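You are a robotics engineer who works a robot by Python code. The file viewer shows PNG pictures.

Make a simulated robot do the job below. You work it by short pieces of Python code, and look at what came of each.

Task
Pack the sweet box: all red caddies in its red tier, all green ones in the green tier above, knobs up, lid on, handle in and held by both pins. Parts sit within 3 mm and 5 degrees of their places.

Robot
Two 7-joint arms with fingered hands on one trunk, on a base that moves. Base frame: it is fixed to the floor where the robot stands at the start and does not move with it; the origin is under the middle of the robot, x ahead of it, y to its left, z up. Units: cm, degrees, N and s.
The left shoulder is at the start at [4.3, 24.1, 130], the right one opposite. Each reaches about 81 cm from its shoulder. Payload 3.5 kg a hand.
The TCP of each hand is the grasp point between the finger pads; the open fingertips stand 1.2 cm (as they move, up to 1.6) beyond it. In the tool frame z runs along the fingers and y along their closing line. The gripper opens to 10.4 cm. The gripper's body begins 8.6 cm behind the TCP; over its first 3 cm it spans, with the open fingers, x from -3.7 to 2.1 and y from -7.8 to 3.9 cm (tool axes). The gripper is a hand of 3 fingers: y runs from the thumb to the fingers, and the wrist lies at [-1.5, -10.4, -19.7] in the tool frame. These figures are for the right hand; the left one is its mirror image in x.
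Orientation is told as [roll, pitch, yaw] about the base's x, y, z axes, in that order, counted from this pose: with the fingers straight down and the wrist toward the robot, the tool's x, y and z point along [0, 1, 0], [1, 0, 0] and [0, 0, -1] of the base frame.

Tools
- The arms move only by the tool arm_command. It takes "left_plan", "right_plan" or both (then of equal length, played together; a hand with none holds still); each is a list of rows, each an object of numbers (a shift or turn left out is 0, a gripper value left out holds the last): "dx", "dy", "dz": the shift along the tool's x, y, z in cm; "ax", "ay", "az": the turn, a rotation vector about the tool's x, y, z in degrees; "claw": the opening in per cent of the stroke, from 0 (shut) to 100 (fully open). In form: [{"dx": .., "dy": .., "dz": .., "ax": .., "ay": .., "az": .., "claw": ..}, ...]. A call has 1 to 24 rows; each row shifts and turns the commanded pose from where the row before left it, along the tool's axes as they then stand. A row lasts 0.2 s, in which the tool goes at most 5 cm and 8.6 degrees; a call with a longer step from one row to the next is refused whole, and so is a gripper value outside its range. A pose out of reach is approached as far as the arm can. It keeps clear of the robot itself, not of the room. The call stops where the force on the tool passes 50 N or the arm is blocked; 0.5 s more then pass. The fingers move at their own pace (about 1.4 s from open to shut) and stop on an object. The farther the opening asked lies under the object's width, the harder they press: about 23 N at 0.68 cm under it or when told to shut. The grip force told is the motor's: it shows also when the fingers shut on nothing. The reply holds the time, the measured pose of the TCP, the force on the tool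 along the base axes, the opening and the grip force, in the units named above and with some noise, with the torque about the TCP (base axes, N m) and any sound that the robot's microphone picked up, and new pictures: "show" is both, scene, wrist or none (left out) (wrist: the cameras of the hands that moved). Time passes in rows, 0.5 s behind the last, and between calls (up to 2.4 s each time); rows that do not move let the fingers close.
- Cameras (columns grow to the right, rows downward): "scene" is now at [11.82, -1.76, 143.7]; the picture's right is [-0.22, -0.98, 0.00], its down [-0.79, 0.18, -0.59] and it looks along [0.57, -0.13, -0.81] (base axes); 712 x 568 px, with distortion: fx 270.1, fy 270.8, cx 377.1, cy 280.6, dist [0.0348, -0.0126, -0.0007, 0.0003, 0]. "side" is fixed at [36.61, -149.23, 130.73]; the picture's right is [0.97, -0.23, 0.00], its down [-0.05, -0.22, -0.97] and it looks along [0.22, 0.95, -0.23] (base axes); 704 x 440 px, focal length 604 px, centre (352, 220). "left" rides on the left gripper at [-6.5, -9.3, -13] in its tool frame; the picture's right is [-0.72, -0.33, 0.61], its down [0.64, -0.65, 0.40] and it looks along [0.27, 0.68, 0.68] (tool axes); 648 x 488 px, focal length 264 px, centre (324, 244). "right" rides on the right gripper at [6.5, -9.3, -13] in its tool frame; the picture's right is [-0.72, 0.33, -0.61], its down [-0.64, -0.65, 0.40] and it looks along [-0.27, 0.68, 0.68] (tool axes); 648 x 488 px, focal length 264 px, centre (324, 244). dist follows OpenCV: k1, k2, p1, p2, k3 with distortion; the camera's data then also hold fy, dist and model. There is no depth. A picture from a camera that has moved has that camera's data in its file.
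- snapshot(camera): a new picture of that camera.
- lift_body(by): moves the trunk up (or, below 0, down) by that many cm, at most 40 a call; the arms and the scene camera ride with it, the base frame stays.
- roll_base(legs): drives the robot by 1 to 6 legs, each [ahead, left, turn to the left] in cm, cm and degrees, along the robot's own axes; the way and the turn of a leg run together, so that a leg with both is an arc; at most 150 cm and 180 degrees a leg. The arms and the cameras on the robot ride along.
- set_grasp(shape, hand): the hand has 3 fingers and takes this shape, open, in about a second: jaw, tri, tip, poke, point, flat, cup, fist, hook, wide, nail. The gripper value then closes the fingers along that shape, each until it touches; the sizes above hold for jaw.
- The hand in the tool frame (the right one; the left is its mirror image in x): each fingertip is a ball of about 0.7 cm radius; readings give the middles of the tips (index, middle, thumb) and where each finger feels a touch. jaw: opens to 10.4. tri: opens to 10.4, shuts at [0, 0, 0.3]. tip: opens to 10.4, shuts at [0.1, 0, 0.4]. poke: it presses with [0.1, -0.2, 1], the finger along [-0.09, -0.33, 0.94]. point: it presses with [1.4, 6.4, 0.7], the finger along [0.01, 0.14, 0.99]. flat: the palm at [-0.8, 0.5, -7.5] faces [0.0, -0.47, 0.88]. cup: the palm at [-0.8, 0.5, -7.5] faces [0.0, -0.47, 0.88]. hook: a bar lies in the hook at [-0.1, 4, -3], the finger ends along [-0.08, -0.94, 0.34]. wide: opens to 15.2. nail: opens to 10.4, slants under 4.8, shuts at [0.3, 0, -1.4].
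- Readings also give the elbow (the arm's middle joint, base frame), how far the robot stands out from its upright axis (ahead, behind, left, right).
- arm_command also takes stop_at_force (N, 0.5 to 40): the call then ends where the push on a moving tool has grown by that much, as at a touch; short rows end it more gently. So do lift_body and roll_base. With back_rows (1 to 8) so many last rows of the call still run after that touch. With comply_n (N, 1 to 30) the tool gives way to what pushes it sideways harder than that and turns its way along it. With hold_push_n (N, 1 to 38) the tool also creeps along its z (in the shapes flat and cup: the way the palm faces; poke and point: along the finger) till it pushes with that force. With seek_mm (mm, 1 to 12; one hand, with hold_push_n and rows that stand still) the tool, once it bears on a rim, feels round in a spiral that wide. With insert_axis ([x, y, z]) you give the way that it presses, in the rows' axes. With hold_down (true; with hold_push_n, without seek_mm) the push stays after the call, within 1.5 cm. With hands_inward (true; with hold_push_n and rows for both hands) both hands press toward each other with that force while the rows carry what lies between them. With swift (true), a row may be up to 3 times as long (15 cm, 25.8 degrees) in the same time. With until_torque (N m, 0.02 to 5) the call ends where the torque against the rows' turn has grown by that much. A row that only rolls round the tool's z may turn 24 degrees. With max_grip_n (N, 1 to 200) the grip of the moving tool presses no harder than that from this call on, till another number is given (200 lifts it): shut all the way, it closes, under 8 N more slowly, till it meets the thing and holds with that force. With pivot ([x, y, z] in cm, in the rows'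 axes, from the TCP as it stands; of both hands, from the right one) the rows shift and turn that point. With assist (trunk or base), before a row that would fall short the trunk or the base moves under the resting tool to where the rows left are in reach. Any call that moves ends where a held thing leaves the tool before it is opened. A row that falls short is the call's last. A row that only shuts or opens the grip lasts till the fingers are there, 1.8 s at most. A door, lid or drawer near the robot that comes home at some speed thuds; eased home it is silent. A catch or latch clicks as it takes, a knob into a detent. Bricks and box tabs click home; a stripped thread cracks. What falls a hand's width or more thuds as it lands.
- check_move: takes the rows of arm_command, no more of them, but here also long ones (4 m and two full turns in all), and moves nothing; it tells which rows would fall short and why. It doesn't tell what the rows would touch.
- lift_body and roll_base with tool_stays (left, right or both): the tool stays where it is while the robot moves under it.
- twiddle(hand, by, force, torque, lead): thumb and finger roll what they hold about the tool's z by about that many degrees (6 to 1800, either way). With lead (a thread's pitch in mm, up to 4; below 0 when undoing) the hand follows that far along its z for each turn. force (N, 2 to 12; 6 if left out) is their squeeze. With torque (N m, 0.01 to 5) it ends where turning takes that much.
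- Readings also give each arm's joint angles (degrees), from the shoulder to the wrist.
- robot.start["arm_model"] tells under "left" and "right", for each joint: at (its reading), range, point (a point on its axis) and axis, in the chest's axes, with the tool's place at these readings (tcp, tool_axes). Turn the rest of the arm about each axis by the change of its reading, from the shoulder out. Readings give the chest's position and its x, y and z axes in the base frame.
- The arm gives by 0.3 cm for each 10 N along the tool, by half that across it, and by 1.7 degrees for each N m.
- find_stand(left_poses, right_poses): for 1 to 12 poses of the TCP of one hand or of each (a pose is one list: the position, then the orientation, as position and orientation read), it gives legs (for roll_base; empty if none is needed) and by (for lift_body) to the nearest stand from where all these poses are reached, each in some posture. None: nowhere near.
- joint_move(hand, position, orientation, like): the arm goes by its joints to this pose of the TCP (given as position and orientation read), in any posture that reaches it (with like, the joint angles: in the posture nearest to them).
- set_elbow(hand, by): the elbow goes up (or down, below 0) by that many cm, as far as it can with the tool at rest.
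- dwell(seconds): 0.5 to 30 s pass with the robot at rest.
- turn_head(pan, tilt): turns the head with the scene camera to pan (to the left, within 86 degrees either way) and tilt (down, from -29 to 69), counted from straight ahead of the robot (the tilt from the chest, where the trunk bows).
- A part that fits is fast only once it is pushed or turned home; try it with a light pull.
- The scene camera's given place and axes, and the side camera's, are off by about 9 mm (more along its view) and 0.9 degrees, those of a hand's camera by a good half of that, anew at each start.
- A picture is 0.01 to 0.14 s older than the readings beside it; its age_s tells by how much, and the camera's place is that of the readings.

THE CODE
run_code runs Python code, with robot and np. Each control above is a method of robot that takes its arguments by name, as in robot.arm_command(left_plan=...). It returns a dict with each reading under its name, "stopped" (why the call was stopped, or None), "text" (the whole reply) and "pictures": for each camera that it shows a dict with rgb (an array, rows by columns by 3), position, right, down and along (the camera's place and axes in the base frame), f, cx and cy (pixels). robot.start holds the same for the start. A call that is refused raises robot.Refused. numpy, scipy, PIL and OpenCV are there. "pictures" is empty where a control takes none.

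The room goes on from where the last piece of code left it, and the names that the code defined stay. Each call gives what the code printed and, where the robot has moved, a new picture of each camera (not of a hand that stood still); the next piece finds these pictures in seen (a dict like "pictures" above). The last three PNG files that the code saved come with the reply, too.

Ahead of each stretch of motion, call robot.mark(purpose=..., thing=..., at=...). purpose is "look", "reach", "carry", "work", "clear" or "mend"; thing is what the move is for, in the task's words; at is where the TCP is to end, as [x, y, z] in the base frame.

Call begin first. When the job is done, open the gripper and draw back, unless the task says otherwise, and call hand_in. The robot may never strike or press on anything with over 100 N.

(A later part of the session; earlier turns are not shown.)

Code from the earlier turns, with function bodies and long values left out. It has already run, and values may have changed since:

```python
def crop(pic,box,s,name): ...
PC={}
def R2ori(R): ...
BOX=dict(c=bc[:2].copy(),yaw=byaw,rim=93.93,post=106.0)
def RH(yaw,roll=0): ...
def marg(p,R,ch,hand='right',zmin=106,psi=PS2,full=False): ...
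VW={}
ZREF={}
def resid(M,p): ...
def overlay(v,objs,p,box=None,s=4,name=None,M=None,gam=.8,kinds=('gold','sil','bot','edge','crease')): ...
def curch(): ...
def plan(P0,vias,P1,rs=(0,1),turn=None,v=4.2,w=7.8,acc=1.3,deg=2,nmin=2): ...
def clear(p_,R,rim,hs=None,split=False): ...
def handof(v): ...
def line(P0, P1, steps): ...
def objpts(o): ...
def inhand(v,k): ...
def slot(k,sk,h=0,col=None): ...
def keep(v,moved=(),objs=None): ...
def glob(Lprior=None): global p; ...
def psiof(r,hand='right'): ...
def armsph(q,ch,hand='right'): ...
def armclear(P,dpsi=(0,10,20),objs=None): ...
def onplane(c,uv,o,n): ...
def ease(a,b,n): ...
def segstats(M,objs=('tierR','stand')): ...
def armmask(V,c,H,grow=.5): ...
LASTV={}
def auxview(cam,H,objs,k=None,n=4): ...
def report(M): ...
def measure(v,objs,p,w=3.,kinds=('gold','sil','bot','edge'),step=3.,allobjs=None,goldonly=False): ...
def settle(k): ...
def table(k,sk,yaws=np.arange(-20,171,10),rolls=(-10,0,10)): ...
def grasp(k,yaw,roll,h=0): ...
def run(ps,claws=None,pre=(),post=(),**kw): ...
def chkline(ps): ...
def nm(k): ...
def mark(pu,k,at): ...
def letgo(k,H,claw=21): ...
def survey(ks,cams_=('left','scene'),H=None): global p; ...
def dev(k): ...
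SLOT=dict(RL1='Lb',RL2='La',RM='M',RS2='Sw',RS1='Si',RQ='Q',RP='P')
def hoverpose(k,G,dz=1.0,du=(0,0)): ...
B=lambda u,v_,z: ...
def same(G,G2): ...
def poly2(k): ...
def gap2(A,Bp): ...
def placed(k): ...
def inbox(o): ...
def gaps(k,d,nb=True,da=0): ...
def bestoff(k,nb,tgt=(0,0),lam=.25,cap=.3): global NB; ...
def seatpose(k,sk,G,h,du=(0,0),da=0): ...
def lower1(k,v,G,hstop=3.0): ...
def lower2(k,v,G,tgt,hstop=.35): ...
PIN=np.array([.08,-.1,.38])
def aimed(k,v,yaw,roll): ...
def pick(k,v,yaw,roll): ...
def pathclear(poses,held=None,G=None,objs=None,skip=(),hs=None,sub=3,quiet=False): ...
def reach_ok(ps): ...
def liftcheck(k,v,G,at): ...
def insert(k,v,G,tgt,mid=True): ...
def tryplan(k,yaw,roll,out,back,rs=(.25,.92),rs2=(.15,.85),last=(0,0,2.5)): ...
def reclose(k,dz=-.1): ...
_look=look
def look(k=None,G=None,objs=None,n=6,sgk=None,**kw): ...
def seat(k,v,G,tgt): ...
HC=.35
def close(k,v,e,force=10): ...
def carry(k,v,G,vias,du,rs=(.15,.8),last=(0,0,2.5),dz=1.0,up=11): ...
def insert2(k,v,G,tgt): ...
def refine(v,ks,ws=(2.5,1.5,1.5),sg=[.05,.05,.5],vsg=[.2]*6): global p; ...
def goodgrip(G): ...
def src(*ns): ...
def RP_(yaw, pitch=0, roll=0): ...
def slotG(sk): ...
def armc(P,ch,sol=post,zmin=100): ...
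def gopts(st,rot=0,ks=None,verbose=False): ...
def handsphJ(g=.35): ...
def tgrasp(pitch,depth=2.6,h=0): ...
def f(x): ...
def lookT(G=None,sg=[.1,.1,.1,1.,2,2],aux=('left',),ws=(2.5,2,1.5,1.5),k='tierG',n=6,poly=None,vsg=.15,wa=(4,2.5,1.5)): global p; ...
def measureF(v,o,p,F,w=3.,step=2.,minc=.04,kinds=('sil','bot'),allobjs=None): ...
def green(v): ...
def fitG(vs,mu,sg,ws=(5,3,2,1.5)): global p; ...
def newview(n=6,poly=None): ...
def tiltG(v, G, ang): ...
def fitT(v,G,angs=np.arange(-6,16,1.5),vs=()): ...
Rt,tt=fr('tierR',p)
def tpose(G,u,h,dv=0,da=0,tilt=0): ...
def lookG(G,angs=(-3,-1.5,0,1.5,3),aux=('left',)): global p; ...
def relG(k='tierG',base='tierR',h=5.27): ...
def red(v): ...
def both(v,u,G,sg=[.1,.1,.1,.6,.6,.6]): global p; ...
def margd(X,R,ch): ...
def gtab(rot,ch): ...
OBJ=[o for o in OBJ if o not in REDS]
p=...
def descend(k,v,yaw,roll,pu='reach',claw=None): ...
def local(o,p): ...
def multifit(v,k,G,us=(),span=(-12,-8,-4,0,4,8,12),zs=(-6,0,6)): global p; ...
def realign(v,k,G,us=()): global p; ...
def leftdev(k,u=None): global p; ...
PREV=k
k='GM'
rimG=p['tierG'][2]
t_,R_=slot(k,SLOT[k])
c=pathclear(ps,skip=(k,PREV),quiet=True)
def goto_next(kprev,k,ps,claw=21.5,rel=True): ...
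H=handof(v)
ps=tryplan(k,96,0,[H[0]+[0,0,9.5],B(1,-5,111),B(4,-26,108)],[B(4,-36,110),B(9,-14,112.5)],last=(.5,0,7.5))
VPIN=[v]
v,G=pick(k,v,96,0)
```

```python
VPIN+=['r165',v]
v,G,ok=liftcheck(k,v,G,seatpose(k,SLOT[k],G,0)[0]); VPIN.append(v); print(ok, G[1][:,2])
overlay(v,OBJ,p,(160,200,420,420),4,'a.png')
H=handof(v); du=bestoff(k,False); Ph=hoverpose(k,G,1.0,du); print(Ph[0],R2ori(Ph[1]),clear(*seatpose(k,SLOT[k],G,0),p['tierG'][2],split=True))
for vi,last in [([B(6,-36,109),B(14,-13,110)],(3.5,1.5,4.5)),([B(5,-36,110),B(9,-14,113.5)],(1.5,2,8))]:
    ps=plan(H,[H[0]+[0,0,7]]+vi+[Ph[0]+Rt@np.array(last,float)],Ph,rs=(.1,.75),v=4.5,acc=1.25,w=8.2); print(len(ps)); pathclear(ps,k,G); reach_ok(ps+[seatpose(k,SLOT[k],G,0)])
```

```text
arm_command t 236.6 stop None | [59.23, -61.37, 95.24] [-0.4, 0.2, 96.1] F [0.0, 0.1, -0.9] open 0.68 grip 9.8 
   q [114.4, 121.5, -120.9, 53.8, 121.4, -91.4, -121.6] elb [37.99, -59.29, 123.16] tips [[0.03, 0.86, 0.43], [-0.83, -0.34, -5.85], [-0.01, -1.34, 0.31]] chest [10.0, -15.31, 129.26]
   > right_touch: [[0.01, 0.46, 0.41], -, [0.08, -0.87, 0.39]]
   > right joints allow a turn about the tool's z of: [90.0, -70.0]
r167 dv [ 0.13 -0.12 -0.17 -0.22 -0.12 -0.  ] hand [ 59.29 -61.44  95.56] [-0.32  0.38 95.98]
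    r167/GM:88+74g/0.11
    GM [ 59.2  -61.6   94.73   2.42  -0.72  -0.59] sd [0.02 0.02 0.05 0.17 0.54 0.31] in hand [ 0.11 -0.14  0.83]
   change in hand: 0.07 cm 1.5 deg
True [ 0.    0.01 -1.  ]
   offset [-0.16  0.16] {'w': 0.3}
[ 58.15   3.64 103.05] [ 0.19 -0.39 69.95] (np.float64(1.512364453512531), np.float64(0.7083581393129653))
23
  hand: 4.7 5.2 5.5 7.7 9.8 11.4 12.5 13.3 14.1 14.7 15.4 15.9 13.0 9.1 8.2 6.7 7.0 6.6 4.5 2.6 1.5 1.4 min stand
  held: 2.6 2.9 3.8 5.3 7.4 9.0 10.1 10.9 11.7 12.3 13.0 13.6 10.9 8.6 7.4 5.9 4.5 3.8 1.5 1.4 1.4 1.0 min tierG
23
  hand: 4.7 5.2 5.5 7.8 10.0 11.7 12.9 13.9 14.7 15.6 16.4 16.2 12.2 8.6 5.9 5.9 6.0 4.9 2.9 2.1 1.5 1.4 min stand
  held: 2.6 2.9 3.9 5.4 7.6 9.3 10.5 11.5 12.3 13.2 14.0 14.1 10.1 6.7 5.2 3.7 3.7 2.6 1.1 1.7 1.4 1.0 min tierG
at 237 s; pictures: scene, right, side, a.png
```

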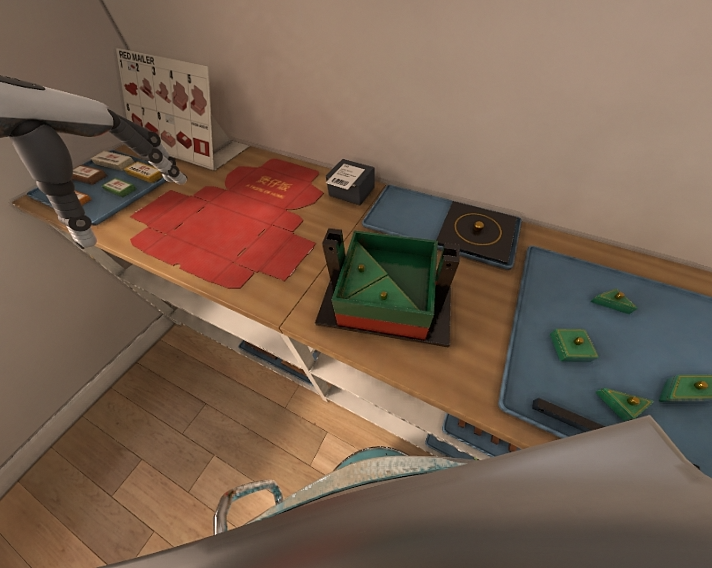

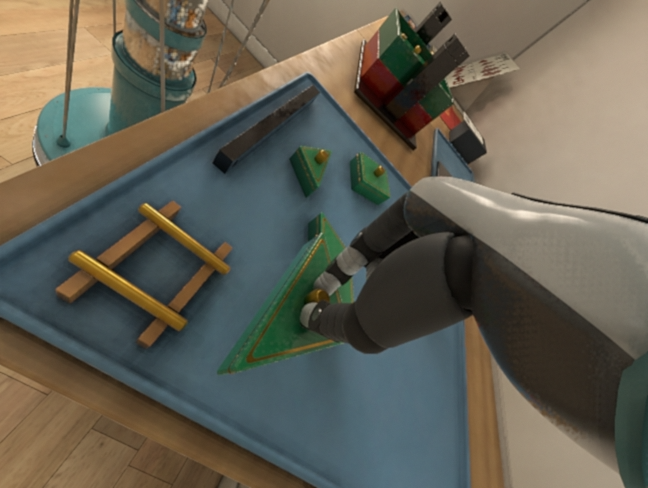

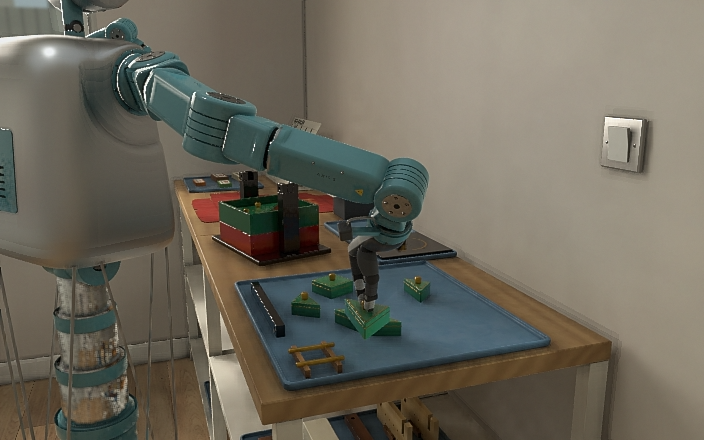

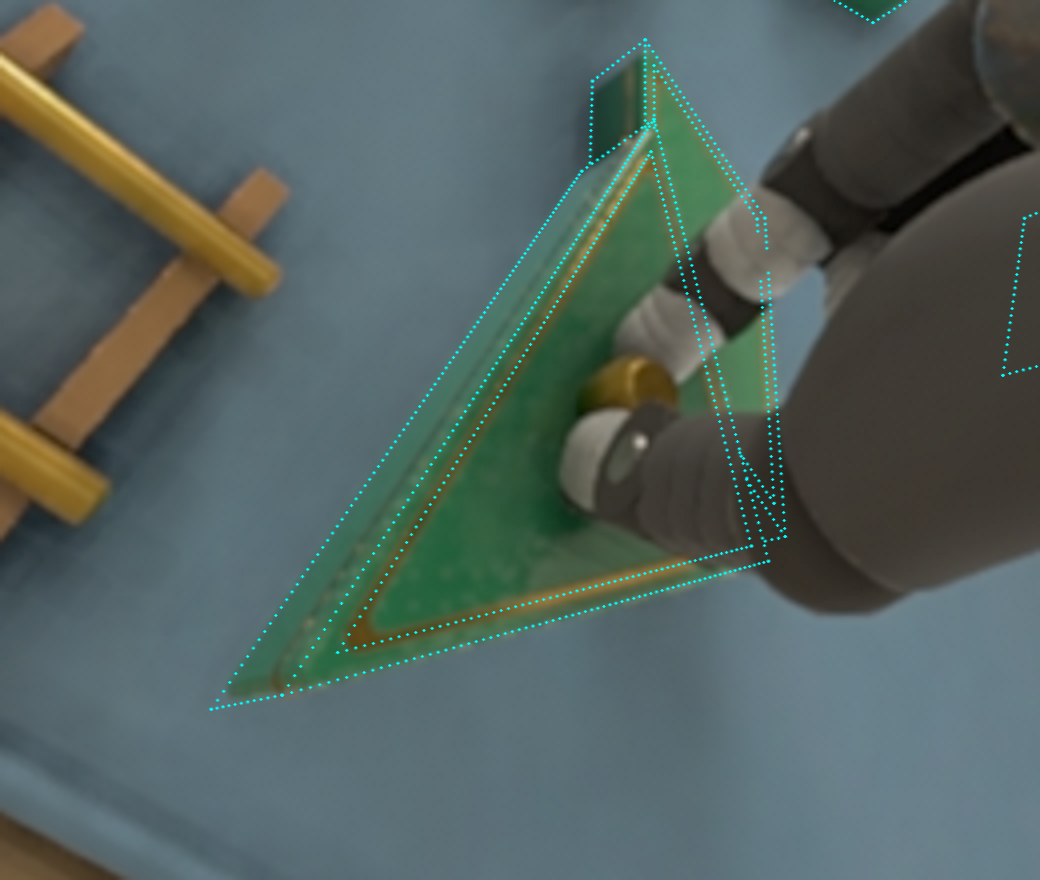

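```python
def fitq(v,k):
    M=measure(v,[k],p,1.5,allobjs=OBJ); r=np.abs(np.concatenate(resid(M,p))) if M else np.array([9.]); return np.median(r),len(r)
def look(k=None,G=None,objs=None,n=6,sgk=None,**kw):
    if G is not None and sgk is None: sgk=[.04,.04,.06,1.5,1.2,1.2]
    v=_look(k,G,objs,n,sgk,**kw)
    if G is not None and fitq(v,k)[0]>.3:
        print('   poor fit, multistart'); multifit(v,k,G,[LASTV['left']] if kw.get('aux') else [],span=(-6,0,6),zs=(-8,-5,-2.5,0,2.5,5,8))
    return v
v,G,ok=carry(k,v,G,[B(6,-36,109),B(15,-12,110)],du,rs=(.1,.75),last=(3,3.2,4.5),up=7); print(ok); G=realign(v,k,G,[LASTV['left']]); leftdev(k)
overlay(v,OBJ,p,(60,120,500,488),2.6,'a.png')
```

```text
24
  hand: 4.7 5.3 5.6 7.9 9.9 11.4 12.5 13.3 14.0 14.6 15.2 15.8 14.4 10.7 8.3 7.4 7.3 7.7 6.8 4.5 2.5 1.7 1.4 min stand
  held: 2.6 2.9 3.9 5.5 7.5 9.0 10.0 10.9 11.6 12.2 12.8 13.4 12.3 9.0 8.0 6.9 5.3 5.0 4.0 2.3 2.3 1.4 1.0 min tierG
arm_command t 241.6 stop None | [58.41, 3.76, 102.84] [0.4, -0.5, 69.7] F [-0.2, -0.2, -1.0] open 0.67 grip 9.8 
   q [92.7, 53.5, -104.1, 109.1, 59.4, -45.6, 43.4] elb [57.99, -33.73, 129.27] tips [[0.03, 0.86, 0.43], [-0.84, -0.34, -5.98], [-0.01, -1.34, 0.31]] chest [9.87, -15.39, 130.46]
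   > right_touch: [[0.0, 0.5, 0.41], -, [0.08, -0.93, 0.31]]
   > right joints allow a turn about the tool's z of: [150.0, -170.0]
r168 dv [-0.04  0.09  0.08  0.26  0.35 -0.02] hand [ 58.53   3.7  102.92] [ 0.23 -0.85 69.78]
    r168/GM:88+66g/0.11 lx169/GM:52+20g/0.07
    GM [ 58.36   3.56 102.15 -25.92  -0.67  -0.1 ] sd [0.01 0.01 0.02 0.13 0.29 0.32] in hand [ 0.11 -0.19  0.77]
   dev [ 0.19  0.04 -2.31  5.66 -0.66  0.15]
   change in hand: 0.08 cm 2.4 deg
True
    r168/GL2:142+139g/0.15 r168/GL1:114+90g/0.19 r168/stand:141+0g/0.50 r168/tierG:346+0g/0.42
    r168/GM:88+66g/0.10 lx169/GM:52+20g/0.08
   dv [-0.01  0.08  0.1   0.23  0.26 -0.02] dev [ 0.2   0.04 -2.3   5.66 -0.69  0.18]
   left only [ 0.22  0.04 -2.41  5.66 -0.7   0.16] 109 [0.04 0.04 0.03 0.56 0.29 0.28]
at 242 s; pictures: scene, right, side, a.png
```

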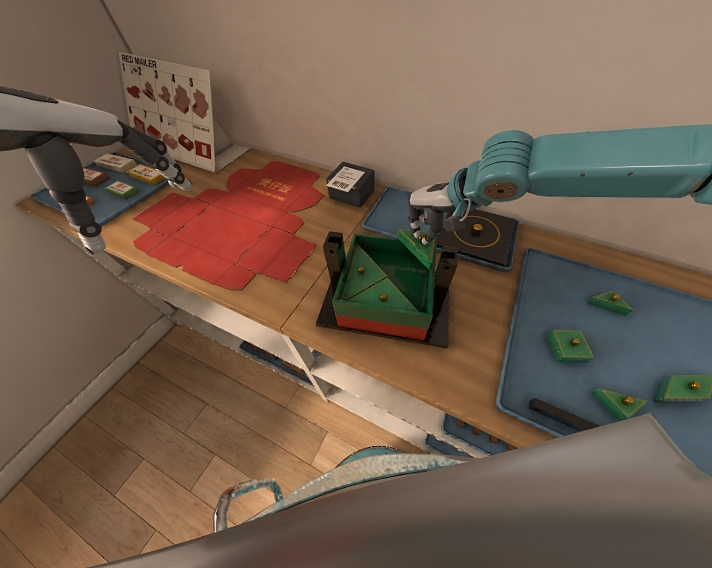

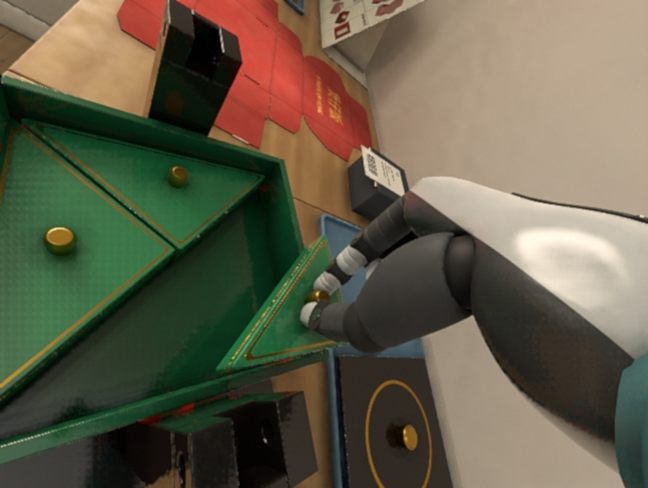

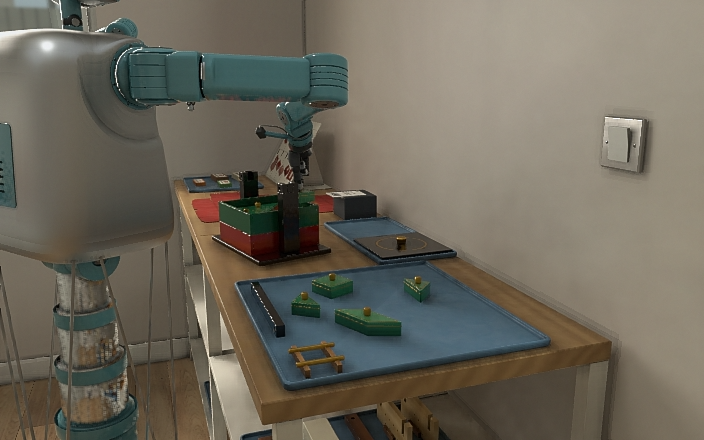

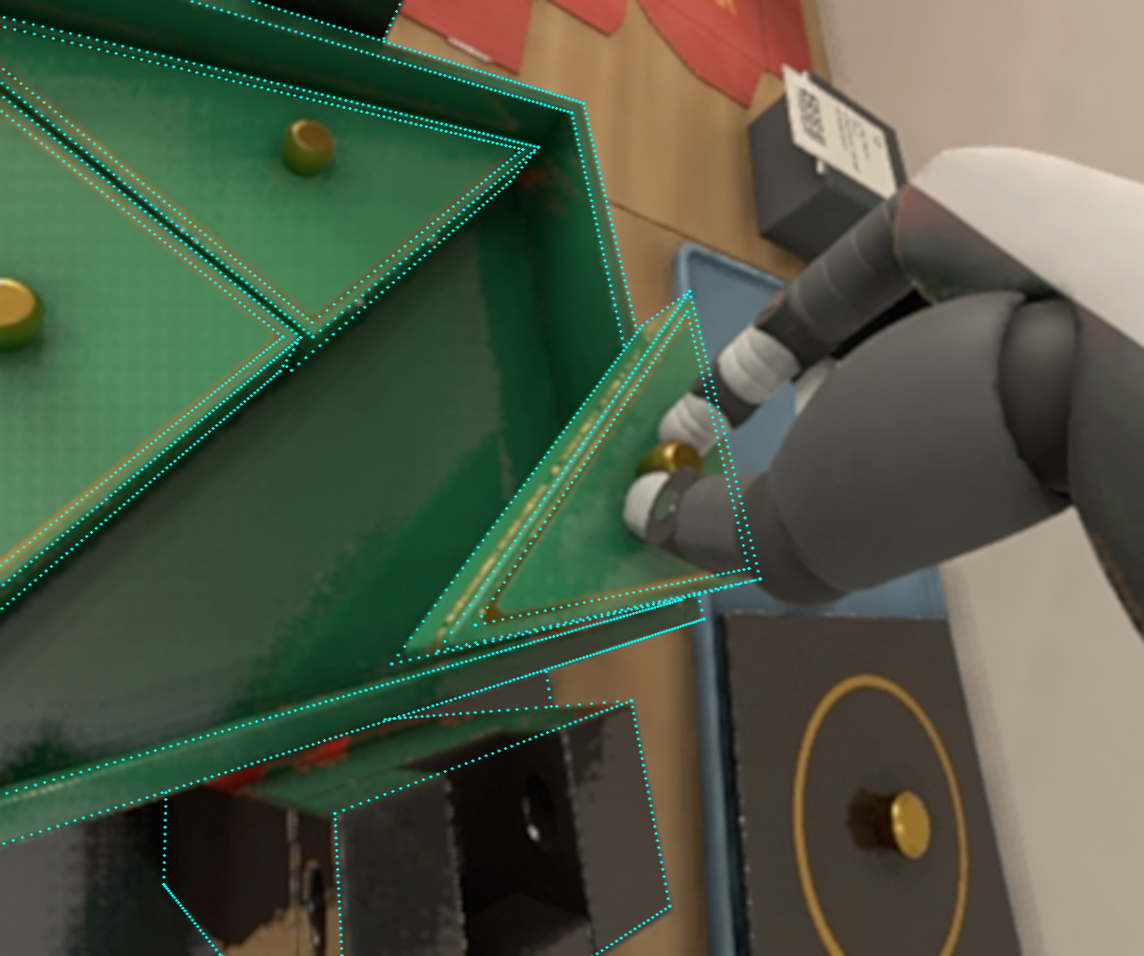

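```python
def insertfree(k,v,G,d1,tgt):
    H=handof(v); d1=np.array(d1,float); t=np.array(tgt,float); S=lambda h,d:seatpose(k,SLOT[k],G,h,d); h0=dev(k)[3]
    ps=[H]+line(H,S(max(5.1,h0-.6),d1),[.25,.7,1])+[S(4.6,d1),S(4.0,d1),S(3.3,d1),S(2.6,d1),S(2.0,.85*d1+.15*t),S(1.45,.55*d1+.45*t),S(.95,.2*d1+.8*t),S(.6,t),S(.35,t)]
    pathclear(ps,k,G); r=run(ps,stop_at_force=3); v=look(k,G,aux=('left',),quiet=True); print('   dev',dev(k)); G2=inhand(v,k)
    if (r['stopped'] and dev(k)[3]>.12) or not same(G,G2): return v,G2,False
    if not r['stopped']: v=seat(k,v,G2,tgt)
    return v,inhand(v,k),True
v,G,ok=insertfree(k,v,G,(-.35,.35),(.02,-.02)); print(ok); leftdev(k)
overlay(v,OBJ,p,(60,120,500,488),2.6,'a.png')
```

```text
hand: 1.2 1.1 1.1 1.1 1.1 1.1 1.1 1.0 0.9 0.6 0.5 0.5 min tierG
  held: 0.7 0.5 0.4 0.5 0.5 0.5 0.5 0.4 0.3 0.2 0.1 0.1 min tierG
arm_command t 244.6 stop None | [58.19, 3.41, 97.43] [0.8, -0.8, 71.9] F [-1.2, 0.6, -0.7] open 0.67 grip 9.5 
   q [87.8, 52.3, -107.7, 105.7, 53.6, -37.9, 44.3] elb [58.0, -33.52, 127.29] tips [[0.03, 0.86, 0.43], [-0.84, -0.34, -5.98], [-0.01, -1.34, 0.31]] chest [9.83, -15.39, 130.21]
   > right_touch: [[-0.04, 0.47, 0.47], -, [0.09, -0.92, 0.31]]
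   > right joints allow a turn about the tool's z of: [160.0, -10.0]
r170 dv [ 0.    0.11  0.09  0.14  0.11 -0.12] hand [58.37  3.47 97.62] [ 0.75 -1.14 72.02]
    r170/GM:87+65g/0.06 lx171/GM:45+9g/0.06
    GM [ 58.19   3.33  96.89 -23.71  -0.07   0.06] sd [0.01 0.01 0.03 0.13 0.3  0.29] in hand [ 0.12 -0.2   0.72]
   dev [-0.05 -0.12 -0.1   0.4  -0.04  0.08]
   change in hand: 0.03 cm 0.2 deg
arm_command t 246.2 stop stopped in row 5 (right hand): the force on the tool changed by as much as was asked; the commanded pose now lies on the row's line, as far along as the tool got | [58.16, 3.65, 97.1] [0.8, -0.8, 71.9] F [0.0, -0.1, 0.3] open 0.67 grip 10.1 
   q [87.2, 51.7, -107.5, 105.0, 53.1, -37.6, 44.6] elb [57.92, -33.11, 127.14] tips [[0.03, 0.86, 0.43], [-0.84, -0.34, -5.98], [-0.01, -1.34, 0.31]] chest [9.83, -15.4, 130.22]
   > right_touch: [[0.0, 0.47, 0.37], -, [0.08, -0.9, 0.37]]
   > right joints allow a turn about the tool's z of: [160.0, -10.0]
   > stopped in row 5 (right hand): the force on the tool changed by as much as was asked; the commanded pose now lies on the row's line, as far along as the tool got
r172 dv [ 0.01  0.08  0.06  0.2   0.2  -0.04] hand [58.38  3.69 97.22] [ 0.72 -1.2  71.97]
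    r172/GM:92+67g/0.09 lx173/GM:48+9g/0.08
    GM [ 58.19   3.55  96.52 -23.88  -0.22  -0.16] sd [0.01 0.01 0.03 0.12 0.26 0.27] in hand [ 0.12 -0.21  0.71]
   dev [ 0.03  0.08 -0.27  0.03 -0.26 -0.07]
True
   left only [ 0.05  0.08 -0.34  0.03 -0.25 -0.06] 84 [0.04 0.05 0.03 0.63 0.3  0.29]
at 246 s; pictures: scene, right, side, a.png
```

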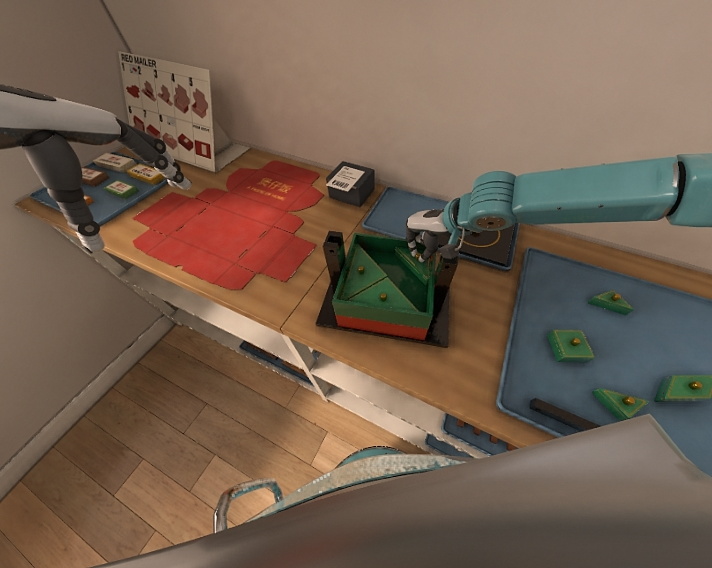

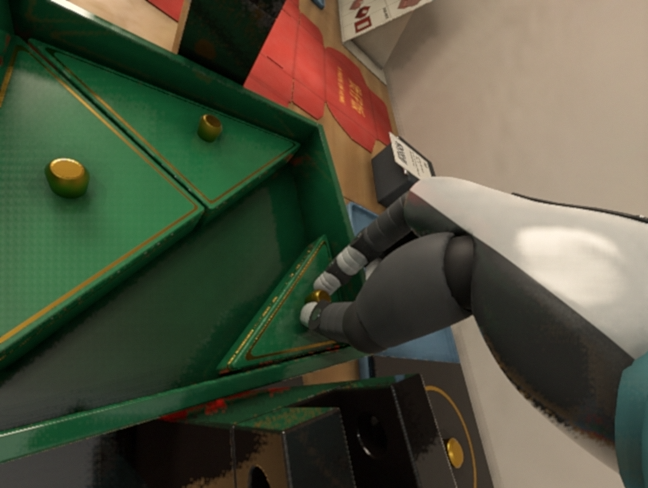

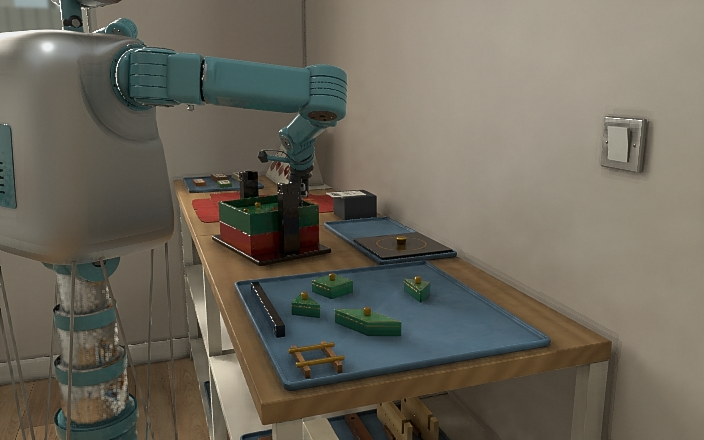

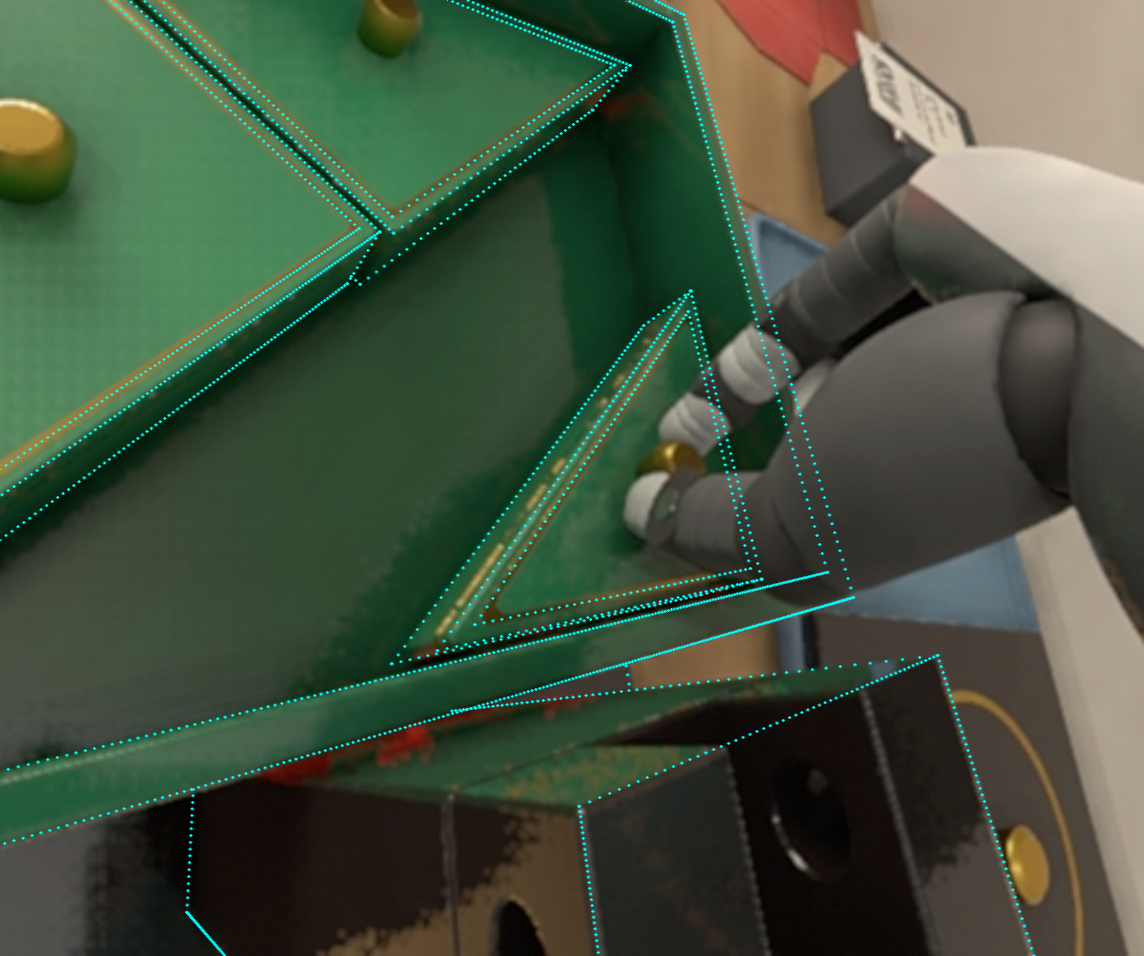

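```python
def goto_next(kprev,k,ps,claw=20,rel=True):
    if rel: r=letgo(kprev,ps[0],claw); print('   opened',r['right_opening'],r.get('right_touch'))
    mark('reach',k,ps[-1][0]); r=run(ps,[23.2]*4+[26.3]*(len(ps)-5))
    if r['stopped']: raise RuntimeError(r['stopped'])
    v=look(k,quiet=True); survey([o for o in PC if ZREF.get(o) and o[0]==kprev[0]]); return v
VPOSTR=['r168','r170','r172']
settle(k); PREV=k; H=handof(v); k='GS2'
t_,R_=slot(k,SLOT[k])
for ro in (-8,0,8): print(ro,' '.join('%d:%.1f/%.1f'%(y,*np.min([clear(t_+[0,0,HC+dz]-RH(y,ro)@PIN,RH(y,ro),rimG,split=True) for dz in (0,2,4)],0)) for y in range(95,126,5)))
ps=tryplan(k,105,0,[H[0]+[0,0,8],B(11,-12,105),B(4,-30,104)],[B(3,-28,108),B(13,-10,109)],last=(1,-1,4.5))
print([int(margd(*P_,curch())) for P_ in ps]); print([int(marg(*P_,curch(),zmin=100)) for P_ in ps])
```

```text
-8 95:3.4/0.3 100:3.3/0.4 105:3.1/0.6 110:3.0/0.7 115:3.0/0.6 120:3.0/0.5 125:3.0/0.4
0 95:4.7/0.3 100:4.5/0.4 105:4.3/0.6 110:4.1/0.7 115:3.9/0.6 120:3.8/0.4 125:3.7/0.2
8 95:5.8/0.1 100:5.6/0.3 105:5.3/0.4 110:5.0/0.4 115:4.8/0.3 120:4.6/0.1 125:4.4/-0.0
18
  hand: 0.5 0.6 0.8 1.7 3.6 3.8 5.2 5.7 9.4 10.6 9.9 9.1 7.7 5.6 4.7 3.1 2.8 min tierG
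  place [55.8  13.93 97.22] [  0.     0.   111.31] [4.03 0.66]
21
  hand: 2.0 2.2 2.7 4.7 6.9 9.6 11.6 12.8 12.6 9.1 5.5 4.3 4.7 6.3 7.3 6.7 5.2 4.3 3.7 3.2 min GP
  held: 1.8 1.8 2.0 2.6 5.4 7.4 9.3 10.5 11.5 9.5 5.8 4.7 4.3 4.9 6.1 6.0 4.8 3.0 1.5 1.0 min tierG
  all: every row is in reach
[39, 38, 36, 35, 38, 37, 35, 33, 32, 31, 30, 24, 17, 14, 12, 13, 13, 13]
[39, 38, 36, 35, 38, 37, 35, 33, 32, 31, 30, 29, 28, 24, 21, 21, 21, 21]
at 246 s; pictures: scene, side
```

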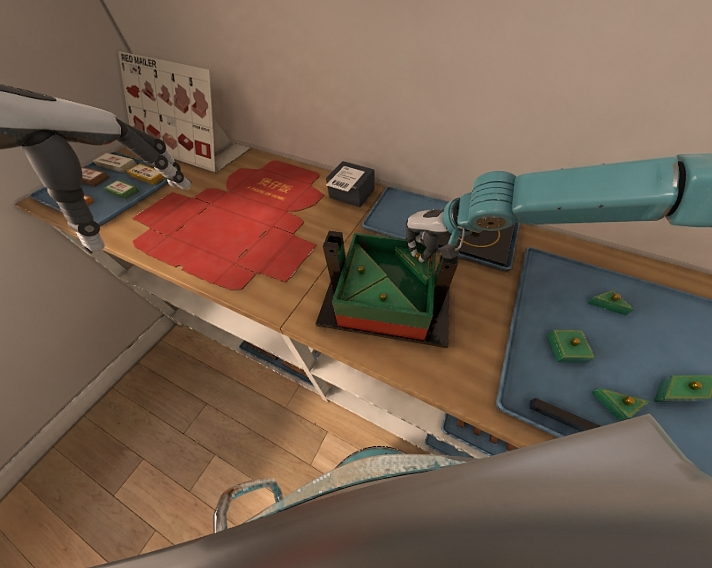

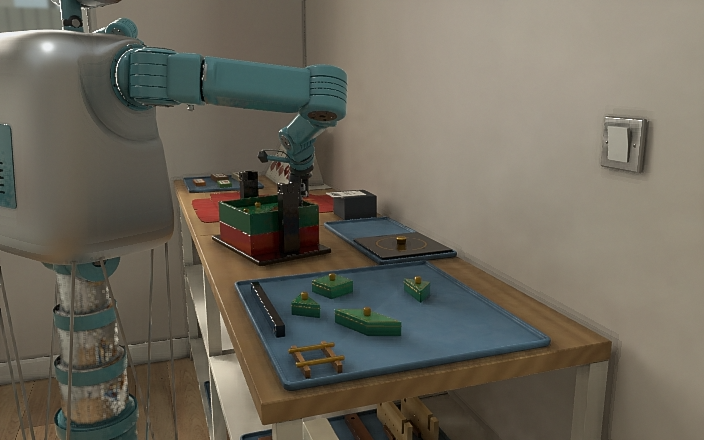

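```python
ps=tryplan(k,102,0,[H[0]+[0,0,8],B(11,-12,105),B(4,-30,104)],[B(3,-28,108),B(13,-10,109)],last=(1,-1,4.5))
v=goto_next(PREV,k,ps); VBAR=[v]; v,G=pick(k,v,102,0)
if G is not None: goodgrip(G); overlay(v,OBJ,p,(0,60,520,488),2,'a.png'); VBAR.append(v)
```

```text
18
  hand: 0.5 0.6 0.8 1.7 3.6 3.7 5.2 5.7 9.4 10.6 9.9 9.1 7.7 5.6 4.7 3.1 2.7 min tierG
  place [55.8  13.93 97.22] [  0.     0.   108.31] [4.13 0.66]
21
  hand: 1.9 2.2 2.7 4.7 6.8 9.6 11.6 12.8 12.8 9.3 5.6 4.2 4.8 6.4 7.4 6.6 5.3 4.4 3.7 3.2 min GP
  held: 1.8 1.8 2.0 2.6 5.4 7.4 9.3 10.5 11.5 9.5 5.8 4.7 4.3 4.9 6.1 6.0 4.8 3.0 1.5 1.0 min tierG
  all: every row is in reach
   opened 2.29 [None, None, [0.44, -2.4, 1.17]]
arm_command t 251.7 stop None | [52.24, -42.23, 93.23] [0.2, 0.0, 102.0] F [0.6, 0.2, -0.4] open 2.62 grip 0.0 
   q [99.9, 128.2, -126.4, 107.4, 118.4, -58.6, -96.3] elb [33.15, -60.88, 126.46] tips [[-0.06, 2.13, 0.39], [-0.89, -0.31, -4.69], [-0.06, -2.08, 0.25]] chest [9.85, -15.42, 130.43]
   > right joints allow a turn about the tool's z of: [50.0, -150.0]
r174 dv [ 0.05 -0.13  0.06 -0.18 -0.01 -0.09] hand [ 52.39 -42.17  93.42] [  0.1   -0.11 101.98]
    r174/GS2:46+36g/0.09
    GS2 [  52.26  -42.25 -164.86] sd [0.01 0.01 0.28] in hand [ 0.14 -0.06  3.58]
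    lx175/GL2:54+50g/0.12 lx175/GL1:37+35g/0.12 lx175/GM:59+6g/0.09 sx176/GL2:30+9g/0.21 sx176/GL1:32+8g/0.18 sx176/GM:30+5g/0.18
    GL2 [-0.1   0.08  0.33 -0.   -0.    0.  ] sd [0.01 0.02 0.19]
    GL1 [ 0.01 -0.06  0.28 -0.   -0.    0.  ] sd [0.02 0.02 0.23]
    GM [ 0.08  0.09 -0.29 -0.   -0.    0.  ] sd [0.03 0.04 0.53]
   hover error [ 0.07 -0.04  0.05] samples 82
arm_command t 253.7 stop None | [52.39, -42.24, 90.59] [0.2, 0.0, 102.0] F [-0.4, 0.4, -0.4] open 2.62 grip 0.1 
   q [103.2, 126.3, -133.0, 104.1, 118.5, -55.4, -99.0] elb [34.22, -60.68, 125.9] tips [[-0.06, 2.13, 0.39], [-0.89, -0.31, -4.69], [-0.06, -2.08, 0.25]] chest [9.86, -15.42, 130.44]
   > right joints allow a turn about the tool's z of: [110.0, -150.0]
r177 dv [ 0.07 -0.1   0.09 -0.14 -0.07 -0.15] hand [ 52.37 -42.09  90.64] [  0.02  -0.06 101.95]
    r177/GS2:41+17g/0.11
    GS2 [  52.25  -42.26 -164.78] sd [0.01 0.01 0.43] in hand [ 0.15 -0.14  0.8 ]
   pinch error (tool axes) [ 0.07 -0.04  0.07]
arm_command t 255.0 stop None | [52.08, -42.23, 90.37] [0.2, 0.0, 102.0] F [0.4, 0.0, 1.6] open 0.79 grip 10.2 
   q [103.2, 126.5, -133.1, 104.1, 118.5, -55.4, -99.2] elb [34.08, -60.91, 125.59] tips [[0.09, 0.9, 0.38], [-0.92, -0.32, -4.8], [0.0, -1.47, 0.33]] chest [9.84, -15.42, 130.43]
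   > right_touch: [[0.26, 0.72, 0.68], -, [0.03, -0.92, 0.25]]
   > right joints allow a turn about the tool's z of: [110.0, -150.0]
    [  52.28  -42.42   89.84 -164.13    0.28   -0.18] in hand [ 0.02 -0.26  0.72]
   grip ok True [ 0.02 -0.26  0.37]
at 255 s; pictures: scene, right, side, a.png
```

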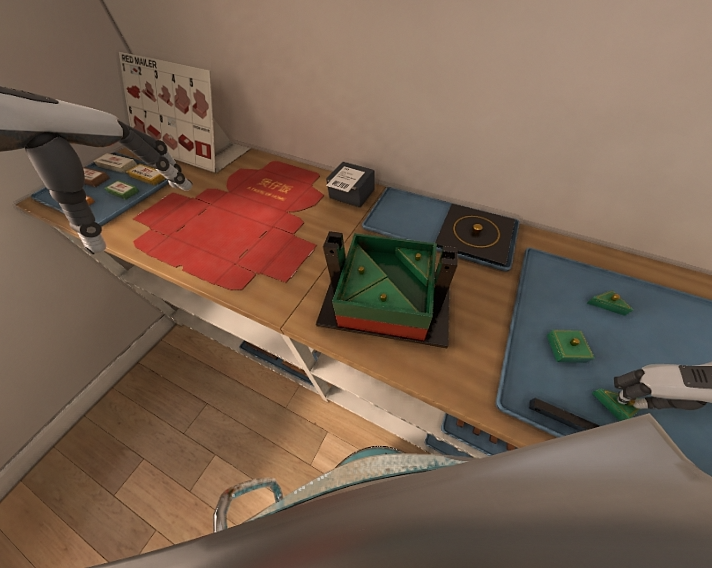

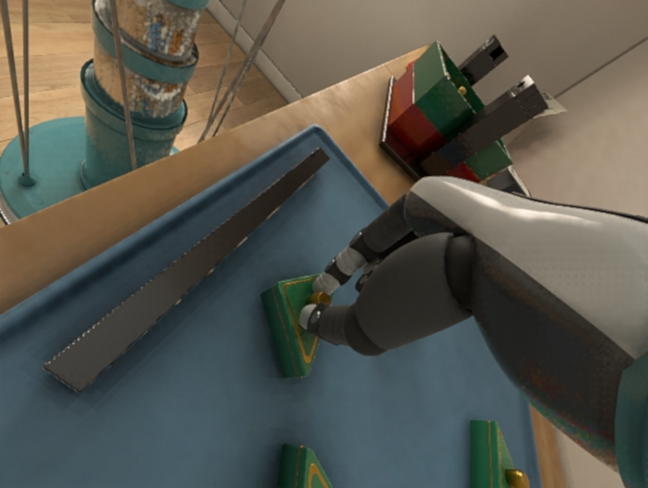

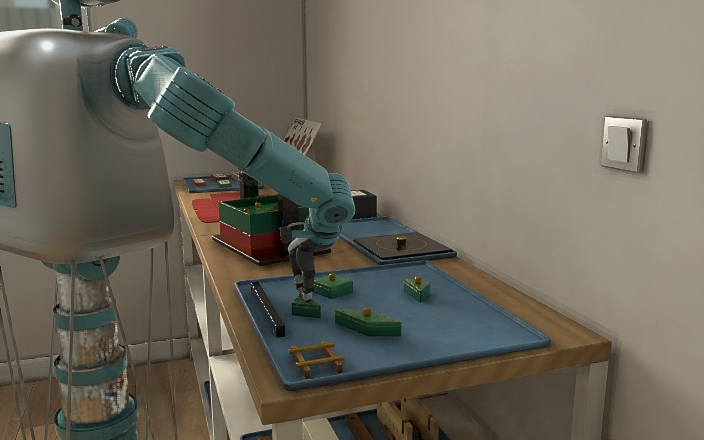

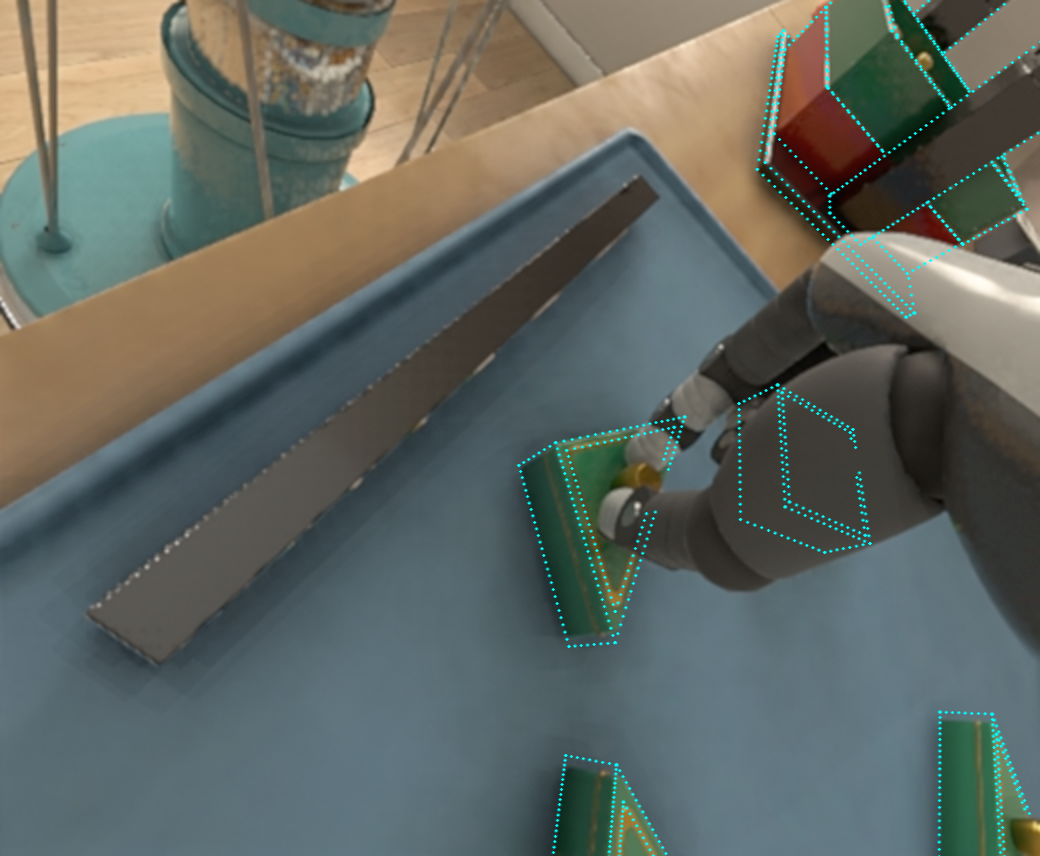

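```python
du=bestoff(k,False)
v,G,ok=carry(k,v,G,[B(3,-28,107),B(13,-10,108)],du,rs=(.15,.75),last=(1,-1,4),up=11); print(ok); G=realign(v,k,G,[LASTV['left']]); leftdev(k)
overlay(v,OBJ,p,(60,120,500,488),2.6,'a.png')
```

```text
offset [-0.18  0.  ] {'w': 0.31}
22
  hand: 1.9 2.1 2.7 4.8 6.8 9.3 11.0 12.0 12.8 10.9 7.6 4.7 4.1 5.2 6.4 7.2 6.6 5.4 4.4 3.7 3.2 min GP
  held: 1.7 1.7 1.8 2.6 5.3 7.1 8.8 9.8 10.6 11.2 8.0 5.4 4.5 4.2 5.2 5.7 5.4 4.5 3.0 1.5 1.0 min tierG
arm_command t 259.6 stop None | [55.0, 14.1, 102.43] [0.3, 0.5, 107.8] F [0.7, 0.3, -0.2] open 0.76 grip 4.4 
   q [93.0, 31.1, -104.7, 77.5, 109.4, -41.2, -27.1] elb [56.89, -22.24, 129.25] tips [[0.09, 0.9, 0.38], [-0.99, -0.29, -5.71], [0.08, -1.33, 0.35]] chest [9.85, -15.42, 130.38]
   > right_touch: [[0.08, 0.5, 0.37], -, [-0.02, -0.87, 0.33]]
   > right joints allow a turn about the tool's z of: [10.0, -50.0]
r179 dv [-0.    0.05 -0.04 -0.02  0.2  -0.24] hand [ 55.18  14.09 102.7 ] [ -0.05   0.25 107.82]
    r179/GS2:55+30g/0.12 lx180/GS2:17+4g/0.30
    GS2 [  55.32   13.93  101.96 -160.64   -0.86   -1.56] sd [0.02 0.02 0.04 0.88 0.7  1.31] in hand [-0.09 -0.19  0.74]
   dev [-0.36  0.27 -2.02  5.47 -1.37 -1.14]
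   change in hand: 0.13 cm 2.8 deg
True
    r179/GL2:132+125g/0.19 r179/GL1:108+105g/0.18 r179/GM:91+72g/0.12 r179/stand:80+0g/0.33 r179/tierG:235+0g/0.50
    r179/GS2:56+30g/0.13 lx180/GS2:17+4g/0.16
   dv [ 0.03  0.06 -0.02 -0.02  0.11 -0.21] dev [-0.34  0.29 -2.22  5.44 -1.62 -1.22]
   left only [-0.35  0.32 -1.96  5.44 -1.63 -1.22] 32 [0.05 0.04 0.03 1.08 0.3  0.3 ]
at 260 s; pictures: scene, right, side, a.png
```

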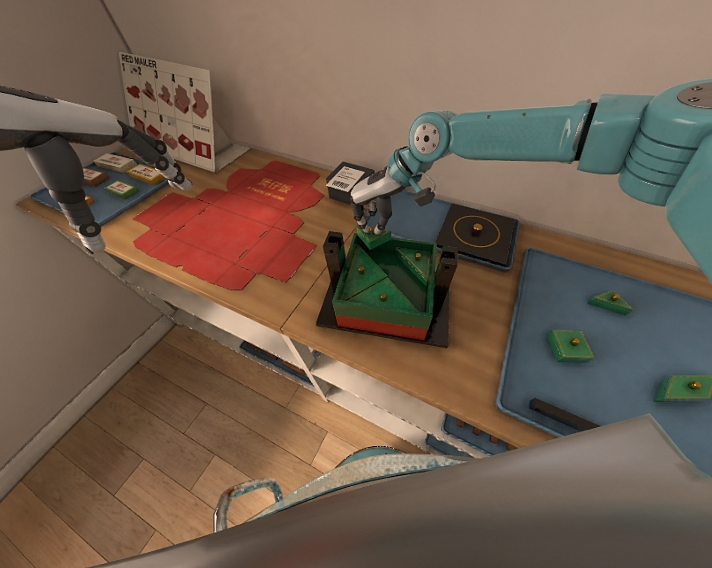

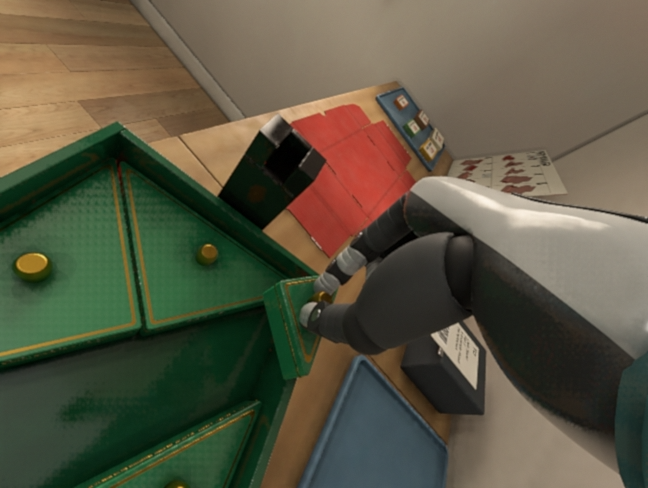

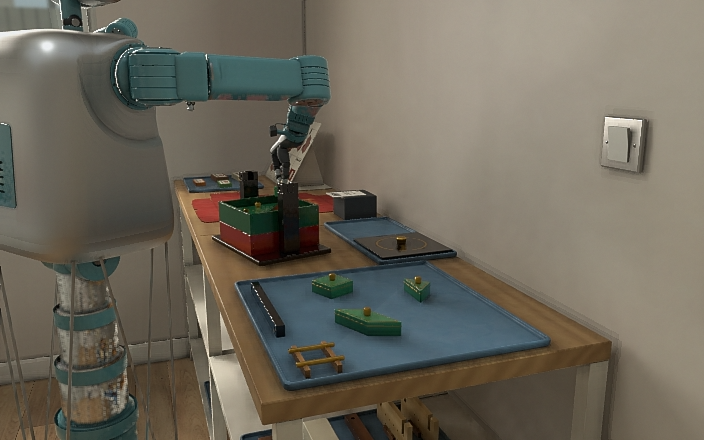

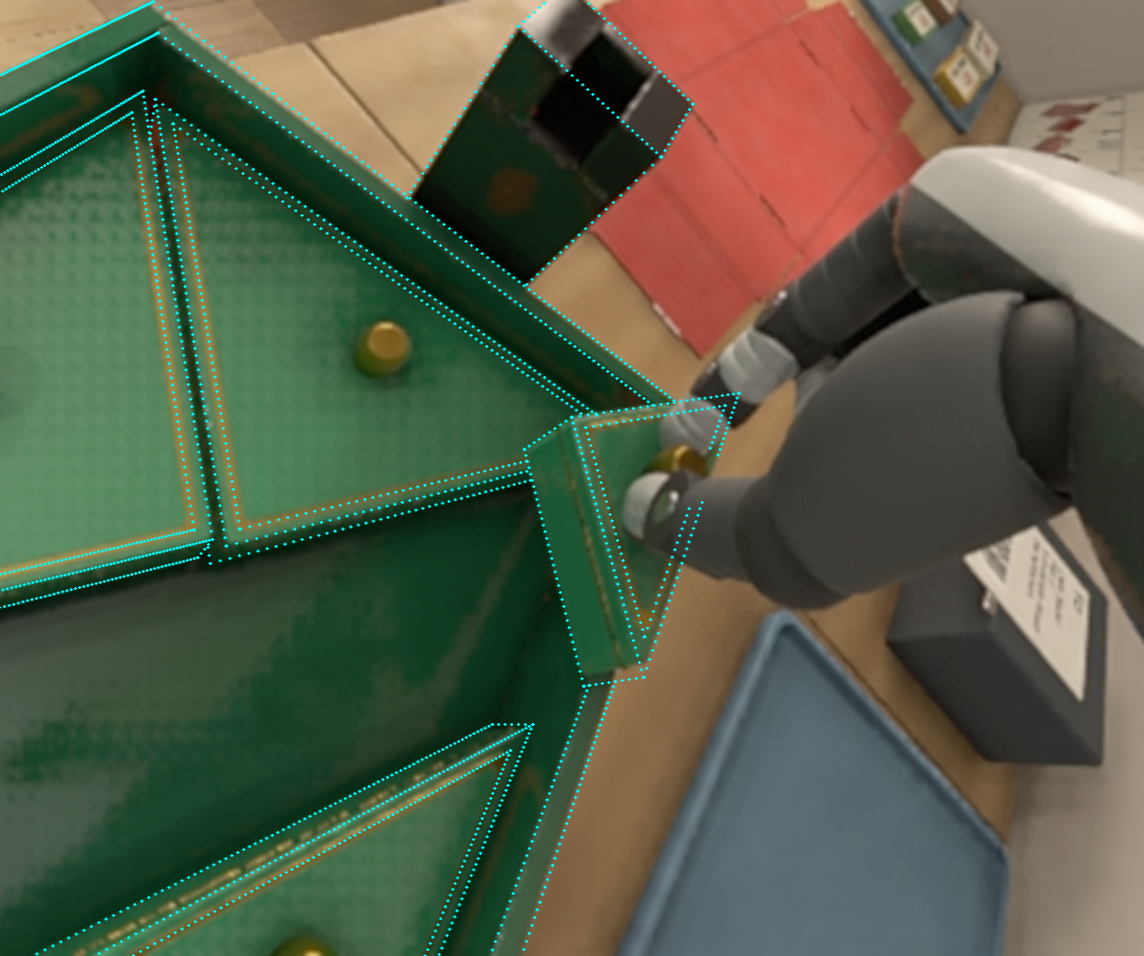

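```python
ps=lower1(k,v,G); r=run(ps,stop_at_force=3); v=look(k,G,aux=('left',),quiet=True); print('   dev',dev(k)); G2=inhand(v,k); ok=same(G,G2); G=G2; leftdev(k)
overlay(v,OBJ,p,(160,180,440,440),4,'a.png')
```

```text
offset [-0.18  0.  ] {'w': 0.31}
   offset [-0.16 -0.28] {'w': 0.29, 'GL1': 0.3, 'GM': 0.68}
  hand: 2.9 2.7 2.6 2.1 1.5 1.1 1.1 min tierG
  held: 0.6 0.4 0.4 0.3 0.3 0.3 0.3 min tierG
  arm: psi -102 elbz 126 m42 clear 6.2; psi -87 elbz 122 m51 clear 6.3
arm_command t 261.5 stop None | [55.53, 13.49, 100.13] [1.8, -1.2, 109.9] F [0.2, 0.7, -0.7] open 0.77 grip 4.5 
   q [87.5, 31.8, -101.2, 74.1, 112.6, -41.8, -35.7] elb [56.64, -22.5, 126.85] tips [[0.09, 0.9, 0.38], [-0.99, -0.29, -5.71], [0.08, -1.33, 0.35]] chest [9.86, -15.41, 130.38]
   > right_touch: [[0.0, 0.51, 0.37], -, [-0.06, -0.95, 0.29]]
   > right joints allow a turn about the tool's z of: [10.0, -50.0]
r181 dv [ 0.03  0.02 -0.04 -0.08  0.28 -0.37] hand [ 55.6   13.55 100.28] [  1.5   -1.38 109.92]
    r181/GS2:47+30g/0.10 lx182/GS2:17+4g/0.20
    GS2 [  55.74   13.42   99.51 -158.85   -0.13   -0.08] sd [0.02 0.02 0.03 0.61 0.51 0.85] in hand [-0.11 -0.19  0.76]
   dev [-0.16 -0.36 -0.24  3.02 -0.15 -0.03]
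   change in hand: 0.01 cm 0.4 deg
   left only [-0.18 -0.31 -0.41  3.02 -0.14 -0.02] 29 [0.05 0.04 0.03 1.2  0.3  0.3 ]
at 262 s; pictures: scene, right, side, a.png
```

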